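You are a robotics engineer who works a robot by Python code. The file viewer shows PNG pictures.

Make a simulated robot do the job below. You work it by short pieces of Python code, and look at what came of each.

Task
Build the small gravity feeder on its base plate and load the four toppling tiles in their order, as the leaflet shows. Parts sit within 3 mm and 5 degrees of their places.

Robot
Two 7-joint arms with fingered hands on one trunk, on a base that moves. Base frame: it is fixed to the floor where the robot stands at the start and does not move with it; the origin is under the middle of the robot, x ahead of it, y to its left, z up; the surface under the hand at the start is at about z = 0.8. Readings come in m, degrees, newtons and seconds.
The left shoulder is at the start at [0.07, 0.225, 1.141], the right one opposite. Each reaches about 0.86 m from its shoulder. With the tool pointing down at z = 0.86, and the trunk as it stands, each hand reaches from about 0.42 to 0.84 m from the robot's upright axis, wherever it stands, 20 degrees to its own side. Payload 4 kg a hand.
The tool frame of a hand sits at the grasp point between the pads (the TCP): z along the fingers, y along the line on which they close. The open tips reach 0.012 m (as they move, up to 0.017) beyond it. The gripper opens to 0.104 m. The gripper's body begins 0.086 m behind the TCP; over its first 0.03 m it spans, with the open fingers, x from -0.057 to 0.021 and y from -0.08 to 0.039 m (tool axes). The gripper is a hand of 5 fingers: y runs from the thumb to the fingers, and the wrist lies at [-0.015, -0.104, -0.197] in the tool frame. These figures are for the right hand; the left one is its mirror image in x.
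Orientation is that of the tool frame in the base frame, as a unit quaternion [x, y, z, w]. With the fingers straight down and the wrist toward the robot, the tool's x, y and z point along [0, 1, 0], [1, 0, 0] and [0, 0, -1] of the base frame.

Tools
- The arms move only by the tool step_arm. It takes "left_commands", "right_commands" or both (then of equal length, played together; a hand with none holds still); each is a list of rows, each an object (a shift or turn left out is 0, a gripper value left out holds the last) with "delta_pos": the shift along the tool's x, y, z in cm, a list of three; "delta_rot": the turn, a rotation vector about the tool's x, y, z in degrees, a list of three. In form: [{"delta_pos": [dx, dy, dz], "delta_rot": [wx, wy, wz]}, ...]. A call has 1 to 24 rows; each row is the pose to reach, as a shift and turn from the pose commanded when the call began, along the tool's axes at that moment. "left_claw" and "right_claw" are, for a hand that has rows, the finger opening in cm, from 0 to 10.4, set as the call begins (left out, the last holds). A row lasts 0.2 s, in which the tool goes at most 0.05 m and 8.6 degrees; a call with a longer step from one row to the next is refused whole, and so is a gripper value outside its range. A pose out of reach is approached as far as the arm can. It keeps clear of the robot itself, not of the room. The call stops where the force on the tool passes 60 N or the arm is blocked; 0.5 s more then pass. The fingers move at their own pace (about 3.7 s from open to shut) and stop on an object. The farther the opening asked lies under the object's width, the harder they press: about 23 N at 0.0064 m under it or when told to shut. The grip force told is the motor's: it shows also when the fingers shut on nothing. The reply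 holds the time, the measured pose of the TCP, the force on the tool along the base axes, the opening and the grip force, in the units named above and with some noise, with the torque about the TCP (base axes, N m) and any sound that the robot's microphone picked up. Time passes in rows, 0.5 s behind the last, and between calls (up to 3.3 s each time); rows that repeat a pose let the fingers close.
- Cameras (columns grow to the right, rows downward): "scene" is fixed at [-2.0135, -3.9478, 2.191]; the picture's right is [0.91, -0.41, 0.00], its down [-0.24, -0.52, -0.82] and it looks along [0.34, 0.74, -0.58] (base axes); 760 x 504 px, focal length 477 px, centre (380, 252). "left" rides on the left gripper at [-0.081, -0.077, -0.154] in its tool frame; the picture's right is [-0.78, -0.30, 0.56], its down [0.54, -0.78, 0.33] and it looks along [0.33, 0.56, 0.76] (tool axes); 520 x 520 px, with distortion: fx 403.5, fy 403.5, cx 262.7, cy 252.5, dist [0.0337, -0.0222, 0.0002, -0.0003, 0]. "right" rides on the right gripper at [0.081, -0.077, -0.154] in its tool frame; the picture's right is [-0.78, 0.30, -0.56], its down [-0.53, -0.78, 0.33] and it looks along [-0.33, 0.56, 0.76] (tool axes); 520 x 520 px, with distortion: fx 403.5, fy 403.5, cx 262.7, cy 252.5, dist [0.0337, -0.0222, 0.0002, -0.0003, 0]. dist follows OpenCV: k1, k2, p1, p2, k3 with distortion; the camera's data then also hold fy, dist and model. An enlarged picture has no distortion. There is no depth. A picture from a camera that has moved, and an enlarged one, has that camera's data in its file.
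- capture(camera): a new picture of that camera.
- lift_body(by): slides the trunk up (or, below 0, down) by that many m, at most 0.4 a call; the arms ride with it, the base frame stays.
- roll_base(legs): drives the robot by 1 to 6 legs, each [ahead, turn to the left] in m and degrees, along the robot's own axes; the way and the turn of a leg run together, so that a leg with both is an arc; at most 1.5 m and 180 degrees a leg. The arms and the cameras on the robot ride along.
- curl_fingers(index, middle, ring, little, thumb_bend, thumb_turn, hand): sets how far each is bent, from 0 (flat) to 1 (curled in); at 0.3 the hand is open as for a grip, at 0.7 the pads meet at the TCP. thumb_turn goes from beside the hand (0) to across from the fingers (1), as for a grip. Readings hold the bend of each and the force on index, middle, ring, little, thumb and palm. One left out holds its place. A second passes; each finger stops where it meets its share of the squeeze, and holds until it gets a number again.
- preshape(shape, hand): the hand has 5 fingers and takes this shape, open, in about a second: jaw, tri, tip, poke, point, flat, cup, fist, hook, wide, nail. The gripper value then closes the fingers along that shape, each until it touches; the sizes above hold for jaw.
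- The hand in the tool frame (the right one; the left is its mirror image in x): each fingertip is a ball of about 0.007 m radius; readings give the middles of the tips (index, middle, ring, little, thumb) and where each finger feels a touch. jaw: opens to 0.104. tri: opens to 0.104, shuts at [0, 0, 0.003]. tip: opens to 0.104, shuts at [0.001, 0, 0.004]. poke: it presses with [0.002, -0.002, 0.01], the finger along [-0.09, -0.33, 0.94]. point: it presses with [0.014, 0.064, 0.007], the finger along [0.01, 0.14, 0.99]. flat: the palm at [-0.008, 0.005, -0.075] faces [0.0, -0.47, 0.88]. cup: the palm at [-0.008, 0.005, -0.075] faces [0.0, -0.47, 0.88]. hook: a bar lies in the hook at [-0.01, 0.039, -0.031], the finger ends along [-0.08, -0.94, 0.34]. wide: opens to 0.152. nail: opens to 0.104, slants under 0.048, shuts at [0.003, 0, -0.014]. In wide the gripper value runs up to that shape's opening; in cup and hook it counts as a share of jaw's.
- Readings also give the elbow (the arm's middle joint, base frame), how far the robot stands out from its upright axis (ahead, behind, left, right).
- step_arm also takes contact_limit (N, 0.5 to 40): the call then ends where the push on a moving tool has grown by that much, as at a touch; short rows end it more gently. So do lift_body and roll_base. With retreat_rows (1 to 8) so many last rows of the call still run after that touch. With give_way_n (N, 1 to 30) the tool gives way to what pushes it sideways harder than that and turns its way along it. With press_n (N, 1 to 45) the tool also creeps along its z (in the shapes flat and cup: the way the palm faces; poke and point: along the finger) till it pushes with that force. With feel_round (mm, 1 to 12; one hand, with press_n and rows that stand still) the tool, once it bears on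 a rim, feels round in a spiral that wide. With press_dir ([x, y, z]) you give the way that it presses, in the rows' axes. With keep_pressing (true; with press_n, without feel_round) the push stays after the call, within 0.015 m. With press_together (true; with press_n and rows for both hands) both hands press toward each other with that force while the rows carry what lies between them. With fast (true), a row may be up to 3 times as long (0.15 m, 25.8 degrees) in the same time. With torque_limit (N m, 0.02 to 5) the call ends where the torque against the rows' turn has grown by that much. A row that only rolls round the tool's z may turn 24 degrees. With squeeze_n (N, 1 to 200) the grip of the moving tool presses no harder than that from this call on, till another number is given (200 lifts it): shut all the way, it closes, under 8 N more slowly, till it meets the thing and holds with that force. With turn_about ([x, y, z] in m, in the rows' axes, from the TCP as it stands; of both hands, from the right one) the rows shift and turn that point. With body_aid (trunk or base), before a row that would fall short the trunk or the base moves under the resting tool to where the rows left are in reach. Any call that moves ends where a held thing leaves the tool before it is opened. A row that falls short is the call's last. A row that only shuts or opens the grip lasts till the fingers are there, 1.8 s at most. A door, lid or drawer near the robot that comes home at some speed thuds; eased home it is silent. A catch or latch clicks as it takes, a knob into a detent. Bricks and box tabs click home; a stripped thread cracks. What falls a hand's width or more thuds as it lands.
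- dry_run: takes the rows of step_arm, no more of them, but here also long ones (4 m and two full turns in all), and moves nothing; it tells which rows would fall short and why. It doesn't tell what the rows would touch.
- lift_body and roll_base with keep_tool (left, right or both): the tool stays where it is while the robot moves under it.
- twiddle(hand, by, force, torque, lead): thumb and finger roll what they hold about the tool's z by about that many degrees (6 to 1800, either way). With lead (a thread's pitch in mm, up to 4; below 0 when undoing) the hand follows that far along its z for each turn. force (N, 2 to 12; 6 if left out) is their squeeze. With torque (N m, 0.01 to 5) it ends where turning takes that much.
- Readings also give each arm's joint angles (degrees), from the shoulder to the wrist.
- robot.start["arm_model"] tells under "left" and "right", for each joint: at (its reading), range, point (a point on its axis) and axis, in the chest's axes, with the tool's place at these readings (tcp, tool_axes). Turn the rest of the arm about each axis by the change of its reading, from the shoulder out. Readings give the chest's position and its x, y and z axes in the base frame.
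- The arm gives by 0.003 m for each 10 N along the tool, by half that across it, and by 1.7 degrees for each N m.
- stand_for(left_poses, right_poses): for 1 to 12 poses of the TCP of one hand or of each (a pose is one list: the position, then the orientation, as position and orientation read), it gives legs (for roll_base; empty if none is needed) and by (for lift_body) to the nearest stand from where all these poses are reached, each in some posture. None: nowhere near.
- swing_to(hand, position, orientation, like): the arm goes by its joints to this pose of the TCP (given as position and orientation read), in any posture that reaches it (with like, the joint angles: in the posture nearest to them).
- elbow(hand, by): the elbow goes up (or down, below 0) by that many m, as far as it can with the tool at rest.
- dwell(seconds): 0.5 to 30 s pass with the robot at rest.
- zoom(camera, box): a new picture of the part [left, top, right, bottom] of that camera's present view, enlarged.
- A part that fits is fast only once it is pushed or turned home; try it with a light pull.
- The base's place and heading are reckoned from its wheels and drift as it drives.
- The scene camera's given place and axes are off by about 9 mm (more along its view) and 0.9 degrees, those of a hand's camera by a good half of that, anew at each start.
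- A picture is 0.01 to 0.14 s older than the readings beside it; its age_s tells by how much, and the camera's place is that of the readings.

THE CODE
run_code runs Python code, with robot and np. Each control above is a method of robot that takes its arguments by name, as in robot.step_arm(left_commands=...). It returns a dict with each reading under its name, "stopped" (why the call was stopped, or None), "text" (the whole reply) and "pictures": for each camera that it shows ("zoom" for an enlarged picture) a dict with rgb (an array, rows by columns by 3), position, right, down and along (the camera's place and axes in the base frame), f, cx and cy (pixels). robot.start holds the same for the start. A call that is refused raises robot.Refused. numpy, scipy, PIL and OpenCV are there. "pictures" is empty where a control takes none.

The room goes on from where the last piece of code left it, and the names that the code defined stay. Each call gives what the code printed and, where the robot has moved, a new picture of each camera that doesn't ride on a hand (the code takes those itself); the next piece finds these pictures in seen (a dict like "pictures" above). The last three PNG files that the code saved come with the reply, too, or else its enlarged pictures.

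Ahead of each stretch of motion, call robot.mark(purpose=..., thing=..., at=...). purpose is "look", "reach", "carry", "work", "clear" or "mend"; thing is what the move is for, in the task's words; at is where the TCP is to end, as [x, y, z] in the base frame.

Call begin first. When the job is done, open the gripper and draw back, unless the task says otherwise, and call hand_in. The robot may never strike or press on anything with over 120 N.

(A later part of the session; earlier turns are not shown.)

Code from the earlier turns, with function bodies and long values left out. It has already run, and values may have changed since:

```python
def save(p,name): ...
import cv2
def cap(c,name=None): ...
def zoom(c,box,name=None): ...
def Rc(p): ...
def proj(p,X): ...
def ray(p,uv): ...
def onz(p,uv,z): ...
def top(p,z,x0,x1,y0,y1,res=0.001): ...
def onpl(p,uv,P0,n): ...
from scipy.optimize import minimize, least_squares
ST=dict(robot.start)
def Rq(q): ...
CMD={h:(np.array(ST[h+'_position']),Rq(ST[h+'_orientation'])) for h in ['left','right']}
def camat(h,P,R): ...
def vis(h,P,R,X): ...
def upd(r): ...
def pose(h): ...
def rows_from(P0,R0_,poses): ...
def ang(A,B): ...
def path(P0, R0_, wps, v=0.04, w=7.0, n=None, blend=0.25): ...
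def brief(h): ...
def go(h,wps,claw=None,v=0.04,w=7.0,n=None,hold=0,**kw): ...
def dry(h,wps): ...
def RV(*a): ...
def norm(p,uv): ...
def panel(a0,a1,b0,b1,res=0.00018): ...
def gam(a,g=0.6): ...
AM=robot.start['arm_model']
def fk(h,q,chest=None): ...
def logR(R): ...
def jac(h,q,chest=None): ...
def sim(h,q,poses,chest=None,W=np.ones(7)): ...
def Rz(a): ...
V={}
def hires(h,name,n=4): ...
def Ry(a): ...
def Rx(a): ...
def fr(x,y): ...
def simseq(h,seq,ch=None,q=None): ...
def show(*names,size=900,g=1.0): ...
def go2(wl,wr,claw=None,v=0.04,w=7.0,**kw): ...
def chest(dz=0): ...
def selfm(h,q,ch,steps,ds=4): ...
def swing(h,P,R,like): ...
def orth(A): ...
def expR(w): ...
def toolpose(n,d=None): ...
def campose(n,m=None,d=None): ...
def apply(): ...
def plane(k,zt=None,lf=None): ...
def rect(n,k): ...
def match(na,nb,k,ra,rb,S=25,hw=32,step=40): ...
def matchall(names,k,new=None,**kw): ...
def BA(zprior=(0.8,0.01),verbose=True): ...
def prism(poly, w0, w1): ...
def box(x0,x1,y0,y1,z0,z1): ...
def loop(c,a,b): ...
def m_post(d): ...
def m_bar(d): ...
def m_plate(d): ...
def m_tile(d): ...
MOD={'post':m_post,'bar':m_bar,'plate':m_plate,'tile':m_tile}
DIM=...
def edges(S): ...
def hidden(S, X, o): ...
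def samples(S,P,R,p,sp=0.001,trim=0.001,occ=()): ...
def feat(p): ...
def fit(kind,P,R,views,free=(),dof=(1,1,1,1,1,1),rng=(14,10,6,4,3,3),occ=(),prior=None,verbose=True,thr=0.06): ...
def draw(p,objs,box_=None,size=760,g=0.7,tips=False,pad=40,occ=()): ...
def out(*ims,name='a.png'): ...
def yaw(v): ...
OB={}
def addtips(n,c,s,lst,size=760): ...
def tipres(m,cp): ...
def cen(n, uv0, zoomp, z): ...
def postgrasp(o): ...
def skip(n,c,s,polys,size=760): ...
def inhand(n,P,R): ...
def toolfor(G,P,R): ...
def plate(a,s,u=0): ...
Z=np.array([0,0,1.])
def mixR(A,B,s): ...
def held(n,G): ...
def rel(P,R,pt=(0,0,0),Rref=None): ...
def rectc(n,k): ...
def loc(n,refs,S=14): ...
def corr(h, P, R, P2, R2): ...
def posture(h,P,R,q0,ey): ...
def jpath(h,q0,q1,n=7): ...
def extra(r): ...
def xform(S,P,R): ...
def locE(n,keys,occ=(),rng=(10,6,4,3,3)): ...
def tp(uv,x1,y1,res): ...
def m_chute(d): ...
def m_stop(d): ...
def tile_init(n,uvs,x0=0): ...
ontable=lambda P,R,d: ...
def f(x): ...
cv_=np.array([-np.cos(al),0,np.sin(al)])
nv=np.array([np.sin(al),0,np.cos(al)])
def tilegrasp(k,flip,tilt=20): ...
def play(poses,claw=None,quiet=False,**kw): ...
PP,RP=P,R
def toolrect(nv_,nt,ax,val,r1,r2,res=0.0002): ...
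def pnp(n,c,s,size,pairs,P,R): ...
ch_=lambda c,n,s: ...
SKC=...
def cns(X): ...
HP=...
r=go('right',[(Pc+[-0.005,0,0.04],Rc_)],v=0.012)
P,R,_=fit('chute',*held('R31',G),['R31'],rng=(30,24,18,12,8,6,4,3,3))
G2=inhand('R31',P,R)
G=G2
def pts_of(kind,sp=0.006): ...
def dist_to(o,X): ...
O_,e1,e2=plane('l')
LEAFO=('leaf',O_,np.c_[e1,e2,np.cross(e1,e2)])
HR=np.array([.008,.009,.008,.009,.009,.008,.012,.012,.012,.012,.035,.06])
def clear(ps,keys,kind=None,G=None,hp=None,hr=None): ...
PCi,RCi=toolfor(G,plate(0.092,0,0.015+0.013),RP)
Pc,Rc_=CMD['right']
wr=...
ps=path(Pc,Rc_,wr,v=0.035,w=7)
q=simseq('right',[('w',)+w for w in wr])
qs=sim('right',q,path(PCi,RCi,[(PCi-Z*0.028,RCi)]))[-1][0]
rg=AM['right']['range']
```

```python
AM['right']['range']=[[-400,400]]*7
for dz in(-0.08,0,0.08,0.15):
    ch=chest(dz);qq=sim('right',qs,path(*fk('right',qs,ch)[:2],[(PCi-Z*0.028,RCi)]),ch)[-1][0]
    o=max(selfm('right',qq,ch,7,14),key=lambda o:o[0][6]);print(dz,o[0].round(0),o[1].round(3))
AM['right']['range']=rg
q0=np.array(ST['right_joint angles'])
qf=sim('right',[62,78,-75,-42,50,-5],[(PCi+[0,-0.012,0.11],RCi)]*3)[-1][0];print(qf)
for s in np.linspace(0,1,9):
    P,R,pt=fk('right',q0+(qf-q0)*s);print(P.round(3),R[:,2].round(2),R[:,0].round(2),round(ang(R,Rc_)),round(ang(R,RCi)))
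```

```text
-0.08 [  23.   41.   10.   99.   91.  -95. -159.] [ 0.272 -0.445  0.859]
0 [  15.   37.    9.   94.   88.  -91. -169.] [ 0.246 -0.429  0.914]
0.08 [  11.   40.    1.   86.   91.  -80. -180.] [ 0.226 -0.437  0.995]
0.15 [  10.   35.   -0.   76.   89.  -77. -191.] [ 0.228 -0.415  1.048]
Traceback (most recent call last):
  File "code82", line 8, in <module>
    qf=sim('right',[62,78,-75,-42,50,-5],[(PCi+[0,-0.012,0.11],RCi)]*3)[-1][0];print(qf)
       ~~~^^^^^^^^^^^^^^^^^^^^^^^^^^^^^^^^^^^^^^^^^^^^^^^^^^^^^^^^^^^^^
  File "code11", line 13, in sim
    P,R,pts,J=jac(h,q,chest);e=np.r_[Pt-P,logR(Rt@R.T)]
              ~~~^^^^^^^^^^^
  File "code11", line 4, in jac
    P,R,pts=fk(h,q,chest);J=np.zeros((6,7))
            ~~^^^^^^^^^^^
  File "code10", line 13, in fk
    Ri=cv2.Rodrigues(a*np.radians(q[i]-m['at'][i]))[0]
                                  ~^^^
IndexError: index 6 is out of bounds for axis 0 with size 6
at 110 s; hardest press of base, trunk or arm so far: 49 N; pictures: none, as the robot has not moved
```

```python
print(AM['right']['range'])
qf=sim('right',[75,80,-78,98,-42,58,0],[(PCi+[0,-0.012,0.11],RCi)]*3)[-1][0];print(qf)
for s in np.linspace(0,1,9):
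    P,R,pt=fk('right',q0+(qf-q0)*s);print(P.round(3),R[:,2].round(2),R[:,0].round(2),round(ang(R,Rc_)),round(ang(R,RCi)),pt[5].round(3))
```

```text
[[-66.0, 170.0], [-23.0, 147.0], [-147.0, 147.0], [2.0, 144.0], [-164.0, 164.0], [-115.0, 115.0], [-172.0, 172.0]]
[ 78.7438  80.7163 -76.6037  97.7002 -43.9661  60.3543   8.5022]
[0.739 0.031 0.872] [-0.    0.01 -1.  ] [-0.33  0.95  0.01] 0 146 [ 0.646 -0.018  1.069]
[ 0.803 -0.016  0.917] [ 0.31  0.05 -0.95] [-0.43  0.9  -0.1 ] 20 132 [ 0.66  -0.084  1.075]
[ 0.84  -0.065  0.972] [ 0.58  0.06 -0.81] [-0.49  0.82 -0.29] 39 116 [ 0.665 -0.149  1.083]
[ 0.849 -0.112  1.025] [ 0.78  0.09 -0.62] [-0.49  0.7  -0.52] 59 98 [ 0.662 -0.214  1.093]
[ 0.833 -0.153  1.066] [ 0.9   0.14 -0.41] [-0.42  0.5  -0.76] 78 80 [ 0.651 -0.276  1.105]
[ 0.799 -0.189  1.087] [ 0.94  0.22 -0.24] [-0.3   0.25 -0.92] 97 60 [ 0.632 -0.335  1.118]
[ 0.752 -0.227  1.087] [ 0.93  0.33 -0.16] [-0.15 -0.05 -0.99] 115 40 [ 0.605 -0.389  1.133]
[ 0.698 -0.271  1.068] [ 0.89  0.43 -0.18] [-0.01 -0.35 -0.94] 131 20 [ 0.572 -0.438  1.148]
[ 0.638 -0.328  1.037] [ 0.82  0.49 -0.3 ] [ 0.08 -0.62 -0.78] 145 0 [ 0.534 -0.48   1.164]
at 110 s; hardest press of base, trunk or arm so far: 49 N; pictures: none, as the robot has not moved
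```

```python
Pe=PCi+[0,-0.012,0.11]
ref=np.array([Pc,Pc+[-0.025,-0.03,0.075],(0.675,-0.11,1.04),(0.65,-0.22,1.08),Pe]);rs=[0,0.2,0.48,0.74,1]
def qs_(b,s): return q0+(qf-q0)*s+b[:7]*np.sin(np.pi*s)+b[7:]*np.sin(2*np.pi*s)
ss=np.linspace(0,1,13)
def f(b):
    return np.r_[np.concatenate([(fk('right',qs_(b,s))[0]-[np.interp(s,rs,ref[:,i]) for i in range(3)])*100 for s in ss]),b*np.tile([.03,.03,.03,.03,.3,.3,.3],2)]
b=least_squares(f,np.zeros(14)).x;print(b.round(0))
N=21;t=(np.arange(N*20)+.5)/20;vel=np.minimum(1,t/2);sv=np.cumsum(vel);sv=(sv/sv[-1])[19::20]
P0f,R0f,_=fk('right',q0)
ps1=[]
for s in sv:
    P,R,_=fk('right',qs_(b,s));ps1.append((P+(Pc-P0f)*(1-s),orth(expR(logR(Rc_@R0f.T)*(1-s))@R)))
ps1[-1]=(Pe,RCi)
ps2=[(PCi+[0,-0.012*z/0.11,z],RCi) for z in(0.082,0.055,0.032,0.014,0.004,0)]
ps=ps1+ps2
print([round(ang(a[1],c[1]),1) for a,c in zip([(Pc,Rc_)]+ps,ps)],[int(1e3*np.linalg.norm(a[0]-c[0])) for a,c in zip([(Pc,Rc_)]+ps,ps)])
clear(ps,['leaf','Y','B','S'],'chute',G)
fine=[];prev=(Pc,Rc_)
for p_ in ps:
    fine+=[(prev[0]+(p_[0]-prev[0])*k/3,mixR(prev[1],p_[1],k/3)) for k in(1,2,3)];prev=p_
for o in sim('right',q0,fine)[2::6]:print(o[0].round(0),o[1].round(3))
rr=dry('right',ps[:24])
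```

```text
[-1. 16. -4. 31.  2. -2. -0. -3. -2.  3.  3. -0. -0.  1.]
[np.float64(2.2), np.float64(6.6), np.float64(8.9), np.float64(8.9), np.float64(8.8), np.float64(8.7), np.float64(8.6), np.float64(8.5), np.float64(8.4), np.float64(8.3), np.float64(8.3), np.float64(8.2), np.float64(8.1), np.float64(8.0), np.float64(7.9), np.float64(7.7), np.float64(7.6), np.float64(7.5), np.float64(7.3), np.float64(7.2), np.float64(7.0), np.float64(0.0), np.float64(0.0), np.float64(0.0), np.float64(0.0), np.float64(0.0), np.float64(0.0)] [3, 10, 17, 21, 25, 27, 28, 28, 28, 27, 26, 25, 24, 23, 21, 20, 20, 20, 20, 22, 24, 28, 27, 23, 18, 10, 4]
   leaf [77, 74, 71, 69, 65, 59, 51, 55, 76, 104, 132, 154, 161, 162, 163, 162, 161, 159, 158, 157, 157, 143, 129, 118, 109, 104, 101]
   Y [100, 103, 111, 87, 71, 75, 79, 83, 74, 48, 45, 43, 43, 43, 46, 32, 27, 21, 18, 47, 72, 45, 28, 26, 24, 17, 13]
   B [159, 141, 117, 92, 77, 80, 84, 88, 76, 53, 50, 49, 48, 49, 51, 41, 36, 36, 35, 51, 77, 54, 38, 31, 29, 28, 25]
   S [231, 228, 225, 222, 208, 195, 198, 203, 207, 188, 165, 163, 161, 140, 121, 117, 122, 128, 122, 98, 72, 52, 34, 18, 14, 14, 14]
   left hand 93
[ 77.  13. -88.  75.  50. -59.  50.] [ 0.478 -0.284  1.091]
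[ 77.  23. -87.  87.  42. -48.  48.] [ 0.464 -0.335  1.089]
[ 75.  33. -86.  99.  32. -37.  44.] [ 0.438 -0.391  1.09 ]
[ 74.  44. -85. 109.  23. -26.  39.] [ 0.403 -0.44   1.095]
[ 75.  54. -85. 114.  16. -14.  32.] [ 0.363 -0.481  1.106]
[ 77.  63. -86. 116.   9.  -2.  25.] [ 0.323 -0.512  1.124]
[ 82.  70. -91. 115.   2.  11.  19.] [ 0.287 -0.531  1.143]
[ 88.  76. -95. 112.  -9.  23.  16.] [ 0.259 -0.542  1.156]
[ 92.  79. -96. 108. -20.  35.  13.] [ 0.241 -0.547  1.161]
[ 95.  80. -97. 103. -30.  47.   9.] [ 0.233 -0.549  1.164]
[ 97.  81. -97.  98. -40.  58.   6.] [ 0.231 -0.549  1.167]
[  91.   80. -100.   98.  -38.   52.   -1.] [ 0.236 -0.548  1.159]
[  87.   78. -102.   97.  -35.   48.   -7.] [ 0.244 -0.546  1.152]
[  85.   78. -103.   96.  -34.   46.  -10.] [ 0.248 -0.545  1.149]
every row is in reach
right fingertips at the last pose, as now bent (base frame): [[0.634, -0.318, 0.947], [0.632, -0.307, 0.96], [0.583, -0.341, 1.002], [0.579, -0.336, 1.013], [0.641, -0.326, 0.963]]
at 110 s; hardest press of base, trunk or arm so far: 49 N; pictures: scene
```

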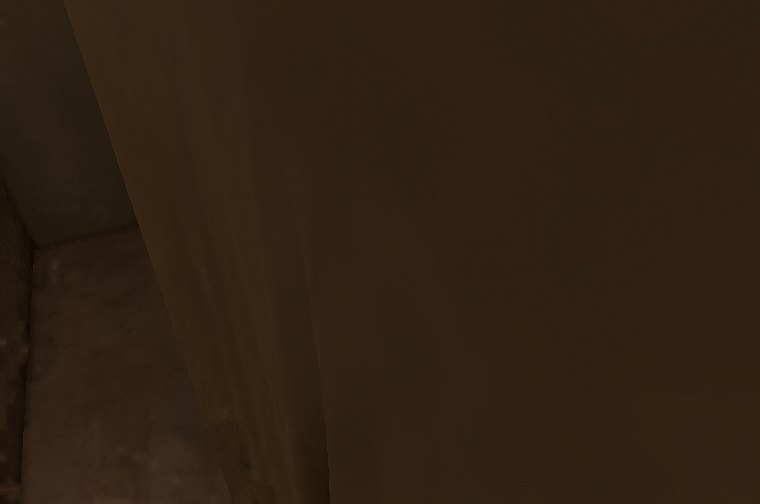

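```python
N=24;t=(np.arange(N*20)+.5)/20;vel=np.minimum(1,np.minimum(t,N-t)/2);sv=np.cumsum(vel);sv=(sv/sv[-1])[19::20]
ps=[]
for s in sv:
    P,R,_=fk('right',qs_(b,s));ps.append((P+(Pc-P0f)*(1-s)+Z*0.022*np.interp(s,[0,0.4,0.9,1],[0,1,1,0]),orth(expR(logR(Rc_@R0f.T)*(1-s))@R)))
ps[-1]=(Pe,RCi)
print(max(ang(a[1],c[1]) for a,c in zip(ps,ps[1:])));clear(ps,['leaf','Y'],'chute',G)
r=play({'right':ps});extra(r);print(r['right_touch'])
hires('right','R32');V['R32']['skip']=SKC;apply()
P,R,_=fit('chute',*held('R32',G),['R32'],rng=(30,24,18,12,8,6,4,3,3));G2=inhand('R32',P,R);print(np.degrees(logR(G2[1]@G[1].T)));rel(P,R,(0,0,-0.015),RP)
out(draw('R32',[('chute',P,R),OB['plate'],OB['S']],box_=(1040,1040,1040)),cv2.resize(np.asarray(zoom('left',[300,300,520,520])['rgb']).astype(np.uint8),(760,760)))
```

```text
8.086141575825838
   leaf [77, 74, 72, 69, 66, 62, 55, 52, 66, 92, 118, 143, 164, 172, 173, 174, 173, 172, 171, 170, 167, 162, 158, 157]
   Y [100, 103, 110, 94, 80, 86, 91, 98, 96, 72, 69, 67, 66, 65, 65, 65, 56, 52, 47, 42, 35, 50, 71, 72]
   left hand 92
right t 114.6 P [ 0.6376 -0.3297  1.0375] q [-0.436, 0.677, -0.02, 0.593] F [-0.1, 0.1, -0.3] T [-0.01, 0.01, 0.01] w 0.0116 g 23.4 ff [10.1, 8.8, 0.1, 0.1, 19.3, 0.0] J [109.9, 80.5, -111.9, 97.4, -36.9, 57.3, 3.5] stop None
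   off mm [-0.1 -1.6  0.3] deg [0.13 0.13 0.  ] elbow [0.2288, -0.5477, 1.1769]
[]
[[0.0079, 0.0054, 0.0008], [-0.0089, 0.0069, 0.0003], None, None, [0.0005, -0.004, 0.0016]]
chute n 586 med 0.6 P [ 0.6425 -0.3545  0.9589] {}
[ 0.0312 -0.9857 -0.2137]
in plate (a,s,u) mm [104.77   0.01 123.48] rot deg [ 0.51 -0.61  0.58]
at 115 s; hardest press of base, trunk or arm so far: 49 N; pictures: scene, a.png
```

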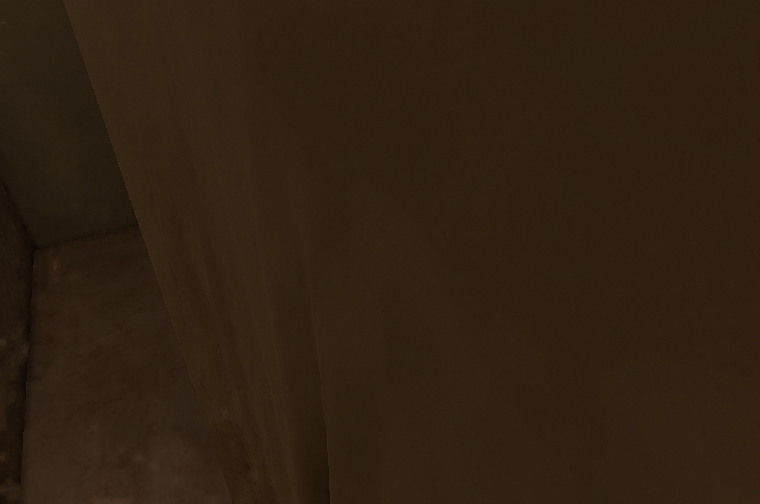

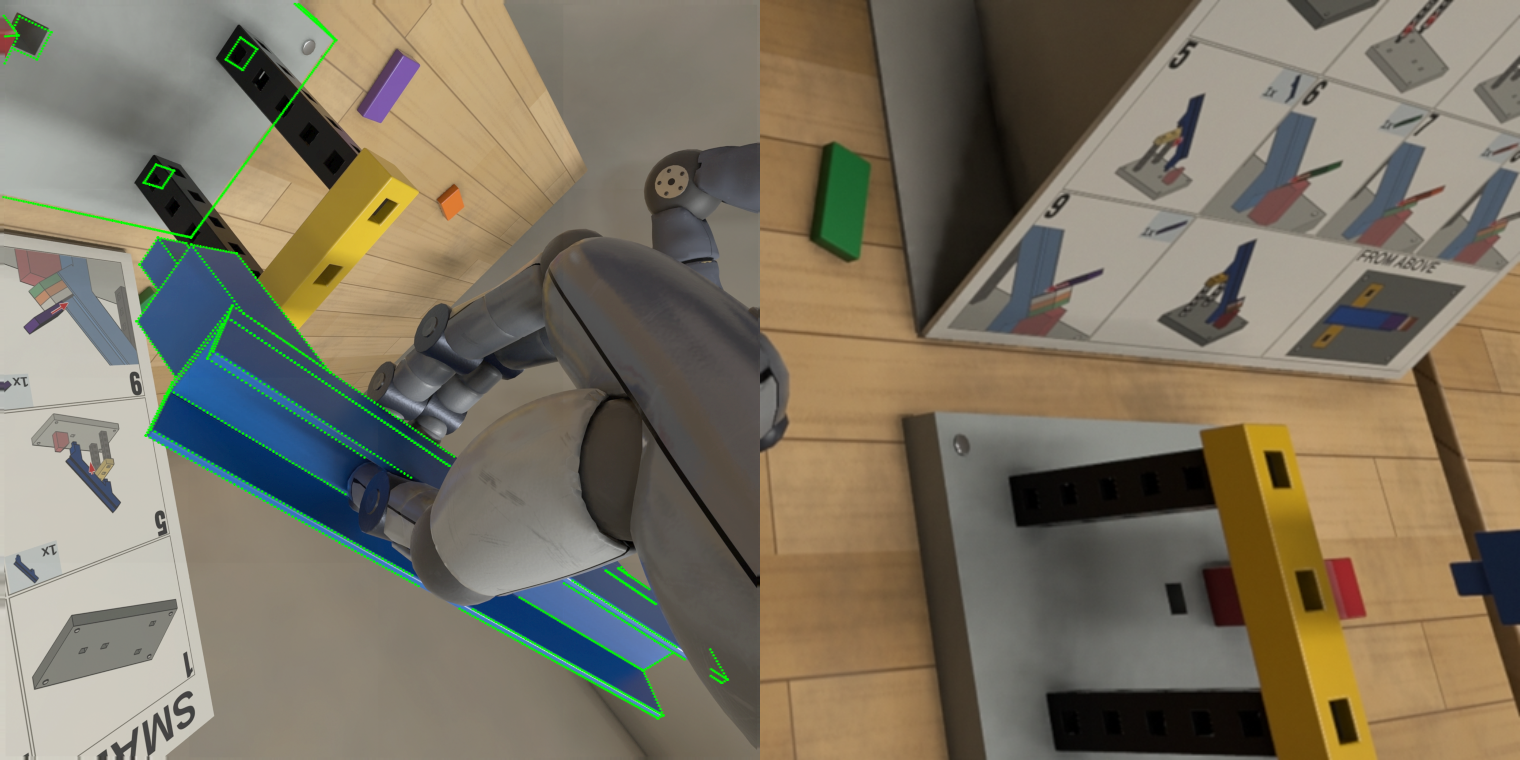

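```python
G=G2;loc('R32',['R5','R19','R22','L18']);P,R=held('R32',G)
Pd,Rd=corr('right',P,R,plate(0.0921,0,0.022),RP)
r=go('right',[(Pd+Z*0.03,Rd),(Pd,Rd)],v=0.025);extra(r)
def meas(tag):
    global G
    a,b_='R'+tag,'L'+tag
    hires('right',a);V[a]['skip']=SKC;hires('left',b_);loc(a,['R32','R22','L18','R19']);loc(b_,['L22'])
    P,R=held(a,G);o=('chute',P,R)
    locE(b_,['plate','A','B','Y'],occ=[o],rng=(6,4,3,3))
    for vs in([a],[a,b_]):
        P,R,_=fit('chute',P,R,vs,rng=(12,8,6,4,3,3),occ=[OB['Y'],OB['S'],OB['plate']]);rel(P,R,(0,0,-0.015),RP);rel(P,R,(-0.092,0,0.105),RP)
    G=inhand(a,P,R);o=('chute',P,R)
    out(draw(a,[o,OB['plate'],OB['S'],OB['Y']],box_=(800,1050,560)),draw(b_,[o,OB['plate'],OB['Y']],box_=(1840,1850,230)))
    return P,R
P,R=meas('33')
```

```text
R32  R5t:13 R19t:19 L18t:11 R5l:46 R22l:23 L18l:59 med 0.73 dev [ 0.2  0.2  0.8  3.4 -2.2 -0.8]
right t 116.6 P [ 0.6355 -0.3171  0.9191] q [-0.438, 0.681, -0.026, 0.587] F [-0.5, 0.2, -0.3] T [-0.01, -0.03, -0.02] w 0.0117 g 23.4 ff [10.0, 8.7, 0.0, 0.1, 19.2, 0.1] J [95.1, 76.8, -116.1, 96.4, -30.8, 44.0, -12.2] stop None
   off mm [-2.1 -2.3 -0.7] deg [-0.06 -0.16  0.07] elbow [0.2554, -0.5441, 1.1621]
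[]
R33  R32t:27 R19t:22 R32l:25 R22l:35 L18l:38 med 0.55 dev [ 1.3  0.4  0.6 -0.2  1.2 -0.1]
L33  L22t:95 L22l:234 med 0.41 dev [ 0.5 -1.4  0.5  2.3 -0.6  0.5]
grp n 1182 med 0.51 P [ 0.6337 -0.2501  0.8204] {}
L33 dev [ 0.4 -1.5  0.9  3.1 -1.1  0.4]
chute n 540 med 0.56 P [ 0.641  -0.3424  0.8416] {}
in plate (a,s,u) mm [92.86 -0.64  6.12] rot deg [-0.29 -0.06  0.29]
in plate (a,s,u) mm [  0.25  -1.18 125.65] rot deg [-0.29 -0.06  0.29]
chute n 860 med 0.69 P [ 0.6412 -0.342   0.8413] {}
in plate (a,s,u) mm [92.44 -0.46  5.88] rot deg [-0.18  0.    0.54]
in plate (a,s,u) mm [  0.07  -1.3  125.59] rot deg [-0.18  0.    0.54]
at 117 s; hardest press of base, trunk or arm so far: 49 N; pictures: scene, a.png
```

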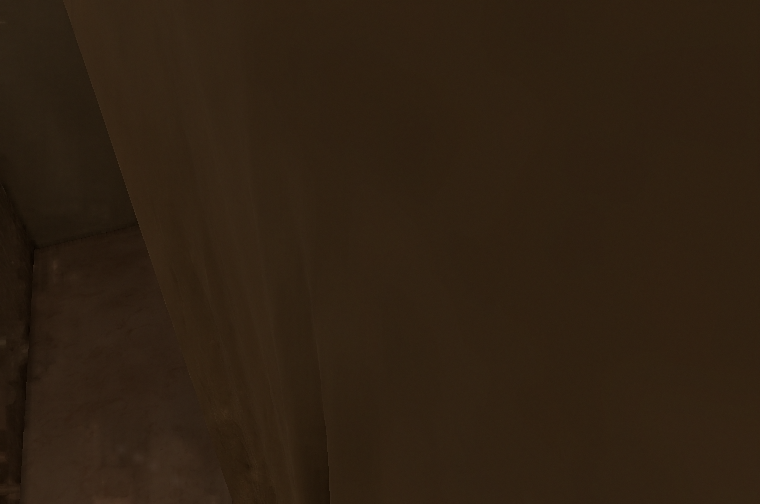

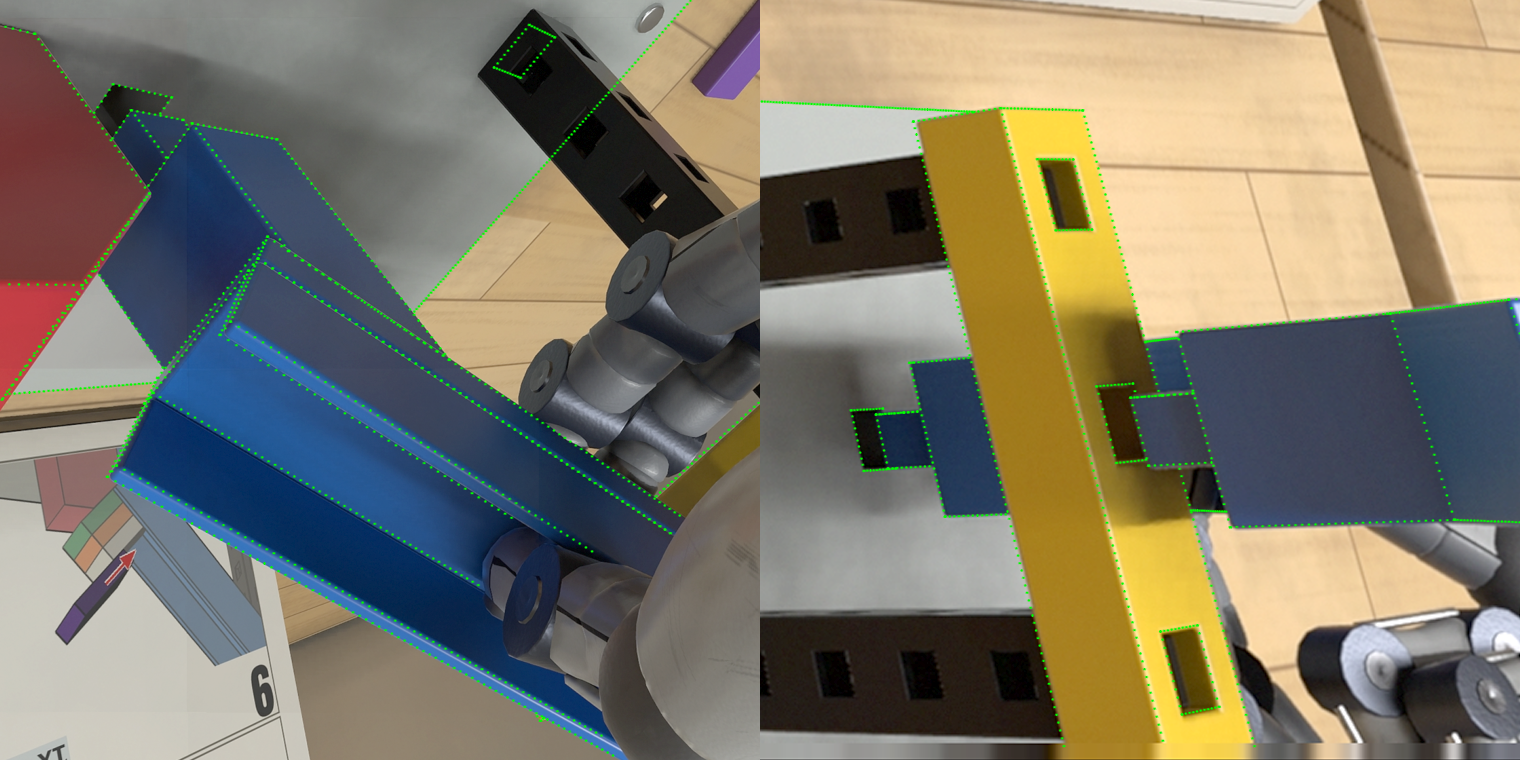

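```python
Pc,Rc_=corr('right',P,R,np.r_[plate(0.0920,0)[:2],P[2]],Rz(-0.12)@RP)
ps=[(Pc-Z*z,Rc_) for z in(0.002,0.004,0.0055,0.007,0.009,0.013,0.017,0.020,0.022,0.023)]
r=play({'right':ps},contact_limit=5);extra(r);print(Pc)
P,R=meas('34')
```

```text
right t 119.0 P [ 0.6367 -0.3144  0.8981] q [-0.429, 0.685, -0.027, 0.589] F [-0.4, 1.5, 2.9] T [-0.03, 0.01, 0.04] w 0.0117 g 22.9 ff [9.8, 8.6, 0.1, 0.0, 21.2, 0.1] J [91.1, 75.6, -115.5, 95.1, -27.7, 41.7, -16.1] stop None
   off mm [-1.6  0.2  1.3] deg [ 0.39 -0.13 -0.23] elbow [0.2604, -0.54, 1.1562]
[]
[ 0.6383 -0.3146  0.9198]
R34  R32t:22 R19t:16 R32l:22 R22l:32 L18l:31 med 0.66 dev [ 1.3 -1.7  0.7 -1.4  0.9  1.6]
L34  L22t:99 L22l:235 med 0.2 dev [ 0.3 -1.2  0.7  0.9 -0.6 -0.2]
grp n 1109 med 0.49 P [ 0.6338 -0.2501  0.8205] {}
L34 dev [-1.  -2.8  3.3  7.  -2.   1.7]
chute n 419 med 0.48 P [ 0.6417 -0.3418  0.8211] {}
in plate (a,s,u) mm [ 92.29   0.08 -14.38] rot deg [-0.17 -0.05 -0.51]
in plate (a,s,u) mm [ -0.08   0.84 105.34] rot deg [-0.17 -0.05 -0.51]
chute n 755 med 0.58 P [ 0.6419 -0.3408  0.8206] {}
in plate (a,s,u) mm [ 91.19   0.39 -14.87] rot deg [0.2 0.1 0.1]
in plate (a,s,u) mm [ -0.37   0.4  105.47] rot deg [0.2 0.1 0.1]
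at 119 s; hardest press of base, trunk or arm so far: 49 N; pictures: scene, a.png
```

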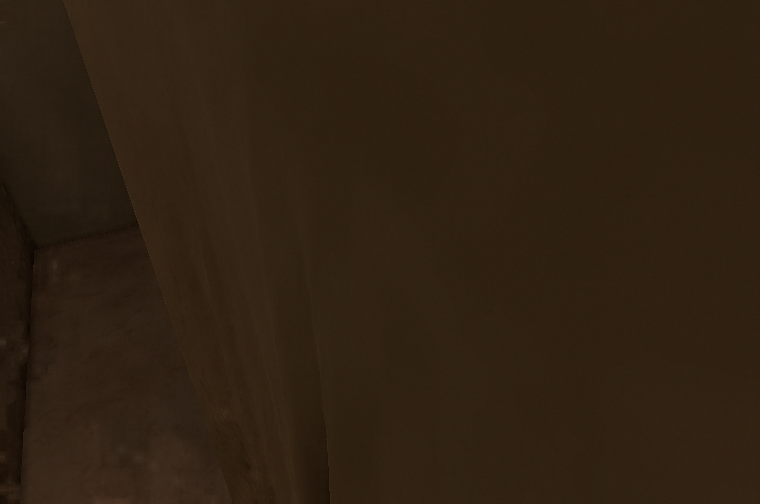

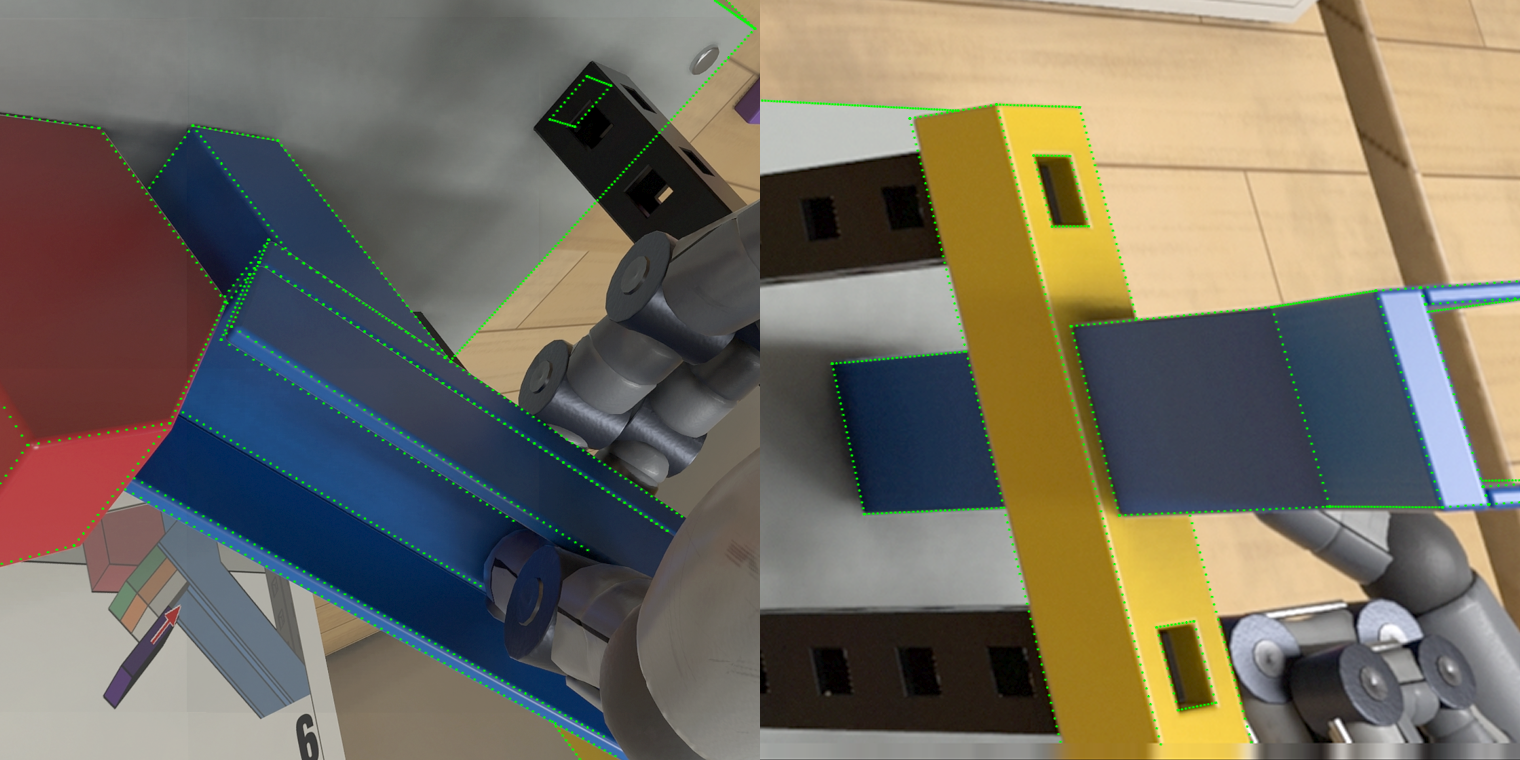

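```python
OB['C']=('chute',plate(0.092,0.0002,0),RP)
print(ST['right_bend'])
Pc,Rc_=CMD['right'];Pc=Pc+Z*0.001;nb=RP@nv;sb=RP[:,1];cb=RP@cv_
Pback=Pc+nb*0.028-sb*0.055
robot.mark(purpose='clear',thing='blue chute',at=Pback.tolist())
r=upd(robot.curl_fingers(hand='right',index=0.42,middle=0.42,thumb_bend=ST['right_bend'][4]-0.02));brief('right');extra(r);print(r['right_bend'],cns(r['right_fingertips']))
out(cv2.resize(np.asarray(zoom('right',[60,140,400,480])['rgb']).astype(np.uint8),(600,600)))
```

```text
[0.69, 0.69, 1.0, 1.0, 0.65, 1.0]
right t 120.3 P [ 0.6371 -0.3149  0.8977] q [-0.429, 0.684, -0.027, 0.589] F [1.3, -0.9, 1.9] T [-0.03, 0.02, -0.02] w 0.0331 g 0.9 ff [0.0, 0.1, 0.1, 0.0, 1.9, 0.0] J [91.1, 75.6, -115.5, 95.0, -27.6, 41.7, -16.2] stop None
[]
[0.47, 0.45, 1.0, 1.0, 0.64, 1.0] [[ 56.5352 -35.7445 -15.9934]
 [ 72.2361 -37.245  -20.5287]
 [ 88.2626  35.3269 -56.0503]
 [100.0297  39.9181 -60.4589]
 [ 65.7461   7.2422   3.0302]]
at 120 s; hardest press of base, trunk or arm so far: 49 N; pictures: scene, a.png
```

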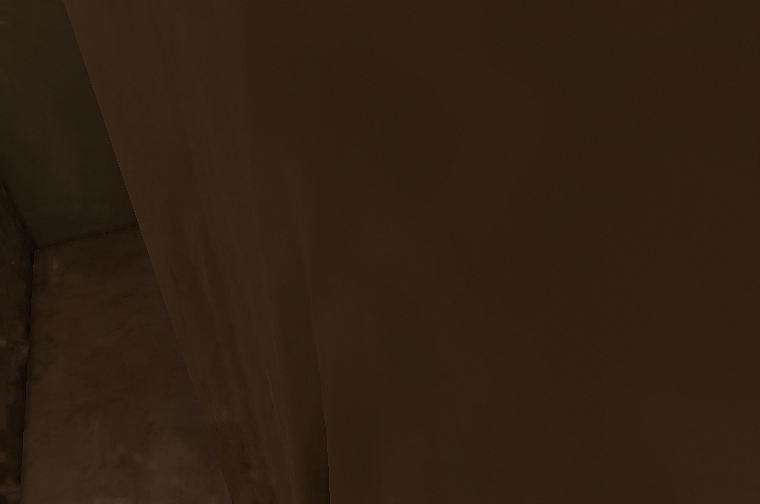

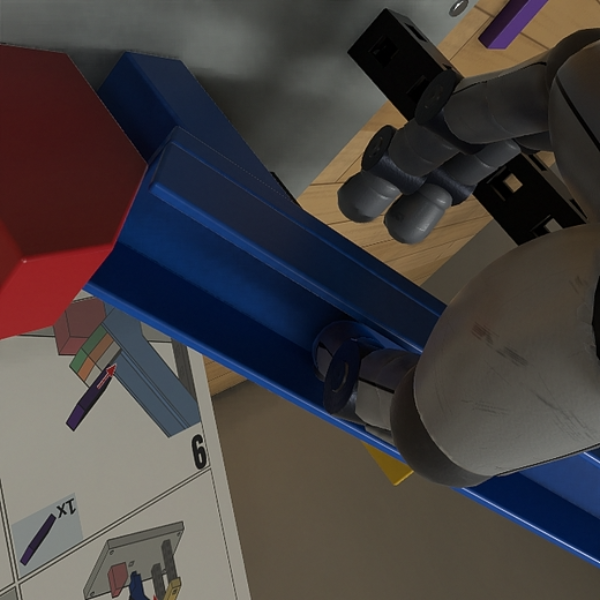

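```python
ps=[(Pc+nb*a-sb*s,Rc_) for a,s in[(0.003,0.001),(0.010,0.003),(0.018,0.005),(0.024,0.008),(0.027,0.018),(0.028,0.034),(0.028,0.049),(0.028,0.055)]]
r=play({'right':ps});extra(r)
robot.mark(purpose='reach',thing='green tile',at=[0.777,-0.157,0.80])
r=upd(robot.preshape(shape='nail',hand='right'));extra(r);print(r['right_fingertips'],r['right_bend'],r['right_finger forces'],r['right_force'])
hires('right','R35');hires('left','L35');loc('R35',['R32','R22','L18','R19']);loc('L35',['L22'])
out(draw('R35',[OB['C'],OB['S'],OB['B'],OB['plate']],box_=(1040,1040,1040),tips=True),draw('L35',[OB['C'],OB['plate'],OB['Y']],box_=(1700,1700,380)))
def leafrect(n):
    O,e1,e2=plane('l');A,B=np.meshgrid(np.arange(-0.02,0.03,0.0002),np.arange(-0.12,0.02,0.0002));u=proj(V[n],O+A[...,None]*e1+B[...,None]*e2).astype(np.float32)
    return cv2.remap(V[n]['rgb'],u[...,0],u[...,1],cv2.INTER_CUBIC)[:700]
out(leafrect('L6'),leafrect('R22'),leafrect('L18'),top(V['L18'],0.8035,0.72,0.86,-0.25,-0.12,0.0002)[:700],name='b.png');print(plane('l'))
```

```text
right t 122.2 P [ 0.583  -0.3426  0.9148] q [-0.429, 0.685, -0.027, 0.588] F [0.3, 0.0, 1.0] T [-0.01, -0.01, 0.02] w 0.0452 g 0.1 ff [0.0, 0.0, 0.0, 0.1, 0.0, 0.0] J [93.1, 87.0, -114.4, 102.9, -33.8, 45.8, -13.3] stop None
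   off mm [-2.4 -1.9 -1. ] deg [ 0.34 -0.05 -0.24] elbow [0.1947, -0.5518, 1.1577]
[]
[]
[[0.0004, 0.0553, 0.0029], [-0.0097, -0.0027, -0.0455], [-0.0258, -0.0069, -0.0565], [-0.037, -0.008, -0.0639], [0.0, -0.0578, 0.0025]] [0.31, 0.92, 0.96, 0.98, 0.31, 0.97] [0.1, 0.0, 0.0, 0.1, 0.0, 0.0] [0.4, 0.2, 0.4]
R35  R32t:12 R19t:23 R32l:19 R22l:32 L18l:31 med 0.69 dev [ 2.   0.3  1.4 -0.5 -0.3 -0.7]
L35  L22t:84 L22l:230 med 0.21 dev [ 0.5 -1.3  0.6  1.1  0.  -0.2]
(array([ 0.7402, -0.2056,  0.8077]), array([ 0.0849, -0.9964, -0.0017]), array([-0.4985, -0.041 , -0.8659]))
at 123 s; hardest press of base, trunk or arm so far: 49 N; pictures: scene, a.png, b.png
```

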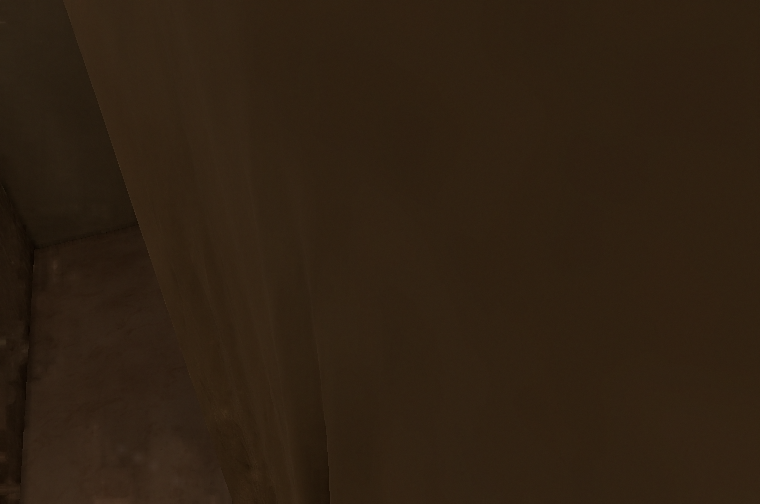

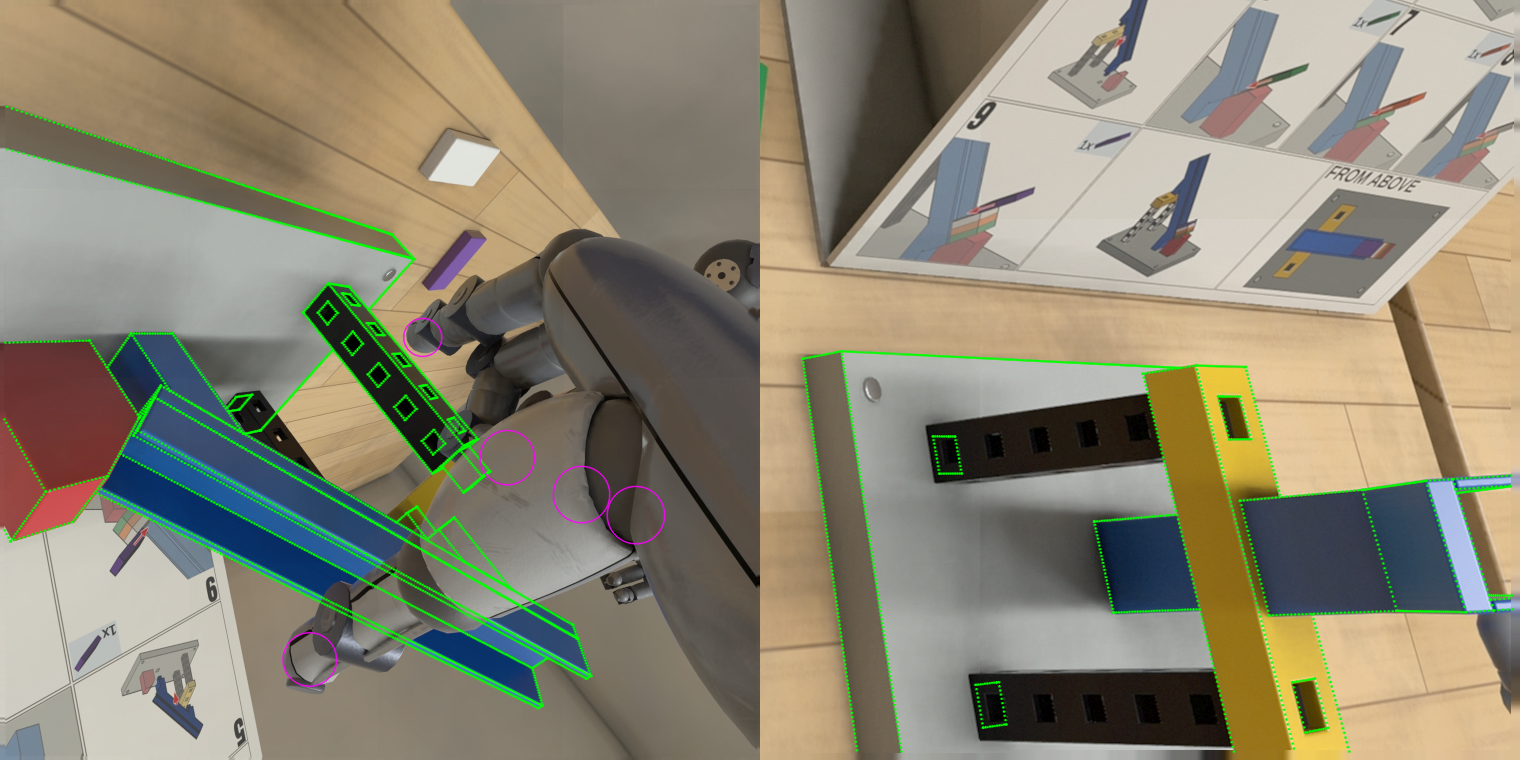

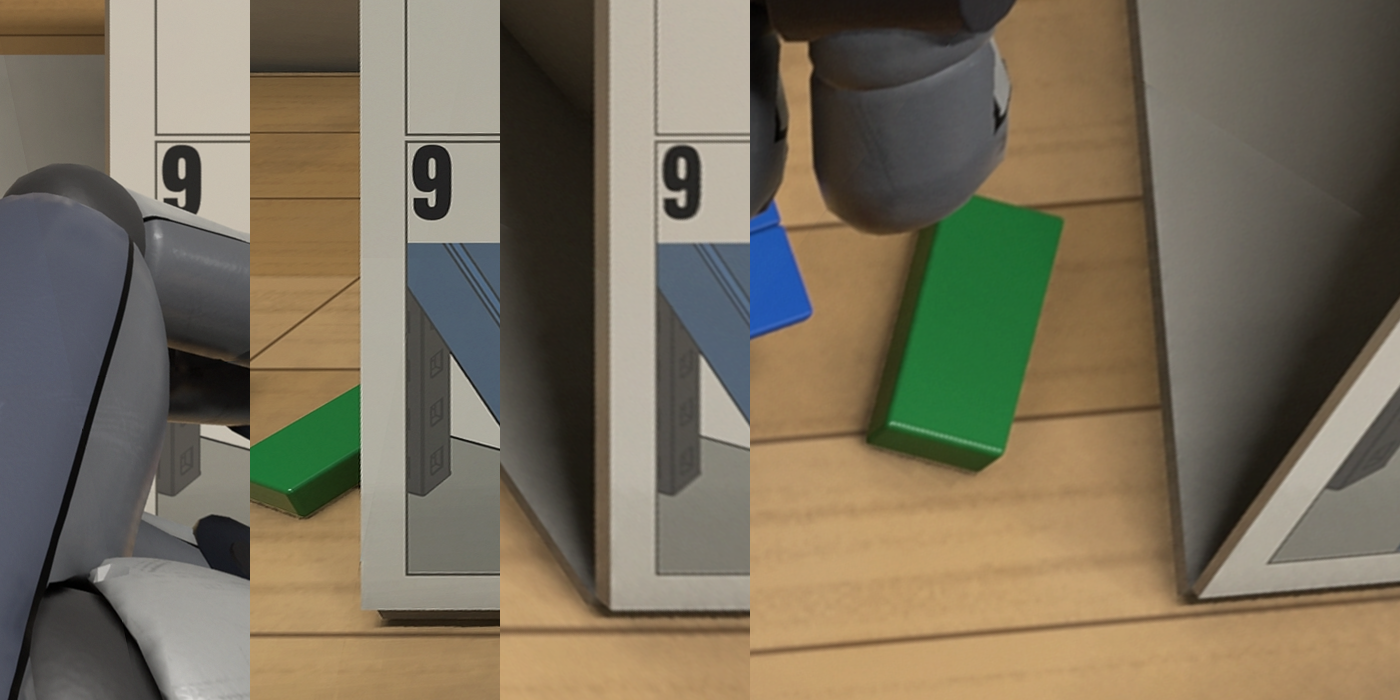

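```python
MOD['leaf']=lambda d:[box(0.002,0.405,-0.305,0.003,0,0.004)]
O_,e1,e2=plane('l');LEAFO=('leaf',O_,np.c_[e1,e2,np.cross(e1,e2)]);print(np.cross(e1,e2))
HS=np.array([(0,0.025,-0.005,.009),(0,-0.025,-0.005,.009),(0.003,0.038,-0.015,.008),(0.006,0.042,-0.04,.009),(0,-0.04,-0.016,.01),(0.002,-0.042,-0.045,.012),(0.002,-0.035,-0.07,.02),(0.0,-0.03,-0.095,.023),
 (-0.01,0.02,-0.03,.009),(-0.029,0.018,-0.035,.009),(-0.045,0.015,-0.045,.008),(0.011,0.029,-0.078,.011),(-0.01,0.033,-0.08,.011),(-0.03,0.028,-0.08,.011),(-0.048,0.022,-0.085,.011),
 (0.002,0.005,-0.095,.022),(-0.036,0.005,-0.095,.022),(-0.015,-0.04,-0.125,.043),(-0.015,-0.07,-0.155,.043),(0.045,-0.07,-0.155,.012),(0.085,-0.082,-0.161,.025),(-0.015,-0.104,-0.197,.055)])
def armclear(q,keys,P=None,R=None,extraX=None):
    Pq,Rq_,pt=fk('right',q);P=Pq if P is None else P;R=Rq_ if R is None else R
    X=np.vstack([HS[:,:3]@R.T+P,np.linspace(pt[3],pt[5],7)]);rr=np.r_[HS[:,3],np.linspace(0.07,0.05,7)]
    if extraX is not None: X=np.vstack([X,extraX@R.T+P]);rr=np.r_[rr,np.zeros(len(extraX))]
    return [ (dist_to(LEAFO if k=='leaf' else OB[k],X)-rr).min() for k in keys]
_cache={}
def dist_to(o,X):
    key=(o[0],tuple(DIM[o[0]].values()))
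    if key not in _cache:_cache[key]=[s for s in MOD[o[0]](DIM[o[0]]) if 'N' in s]
    Y=(X-o[1])@o[2];return np.min([(Y@s['N'].T-s['D']).max(1) for s in _cache[key]],0)
TT=12
def tilegrasp(k,flip,tilt=TT):
    _,P,R=OB[k];x=R[:,0]*flip
    return np.r_[(P-x*0.015)[:2],0.803],fr(x,np.cross(-Z,x))@Ry(tilt)
PG,RG=tilegrasp('green',1);PGh=PG+[-0.008,0.025,0.055]
q0=np.array(ST['right_joint angles']);Pc,Rc_=CMD['right']
qf=sim('right',[80,0,-92,45,45,-95,148],[(PGh,RG)]*3)[-1][0];print(qf)
ss=np.linspace(0,1,15)[1:-1]
def f(b):
    o=[]
    for s in ss:
        q=qs_(b,s);P=fk('right',q)[0];m=0.045*min(1,s/0.15,(1-s)/0.1)
        o+=[min(0,c-m)*1000 for c in armclear(q,['C','Y','B','leaf'])]+[min(0,P[2]-0.86-0.04*np.sin(np.pi*s))*1000,max(0,q[3]-133)]
    return np.r_[o,b*np.tile([.05,.05,.05,.05,.3,.3,.3],2)]
b=least_squares(f,np.r_[0,10,0,40,np.zeros(10)]).x;print(b.round(0))
for s in np.linspace(0,1,11):
    q=qs_(b,s);P,R,pt=fk('right',q);print(P.round(3),R[:,2].round(2),round(ang(R,RG)),(np.array(armclear(q,['C','Y','B','leaf']))*1e3).round(0))
```

```text
[ 0.8627  0.0744 -0.5002]
[  78.8431   -5.1141  -89.8047   29.6819   51.4331 -102.9514  142.5545]
[  7.  -2.   1.  48.  -0.   0.  -0. -18.  18.  -3.  12.  -0.   0.   0.]
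[ 0.585 -0.342  0.915] [ 0.83  0.47 -0.31] 119 [ 24.  43.  50. 189.]
[ 0.53  -0.259  0.886] [ 0.8   0.4  -0.45] 138 [ 73.  34.  38. 213.]
[ 0.495 -0.189  0.884] [ 0.7   0.36 -0.61] 156 [105.  65.  71. 236.]
[ 0.51  -0.127  0.9  ] [ 0.6   0.35 -0.72] 171 [ 90.  67.  70. 230.]
[ 0.576 -0.06   0.944] [ 0.56  0.34 -0.75] 176 [ 53.  50.  55. 192.]
[0.663 0.025 1.03 ] [ 0.59  0.33 -0.73] 161 [ 49. 124. 129. 192.]
[0.728 0.11  1.137] [ 0.63  0.33 -0.7 ] 142 [ 36. 208. 214. 223.]
[0.774 0.151 1.198] [ 0.64  0.33 -0.7 ] 116 [ 53. 240. 246. 256.]
[0.822 0.115 1.167] [ 0.6   0.29 -0.75] 83 [ 51. 224. 230. 234.]
[0.841 0.006 1.034] [ 0.48  0.15 -0.86] 43 [ 55. 164. 174. 148.]
[ 0.77  -0.133  0.858] [ 0.2  -0.05 -0.98] 0 [32. 56. 84. 24.]
at 123 s; hardest press of base, trunk or arm so far: 49 N; pictures: none, as the robot has not moved
```

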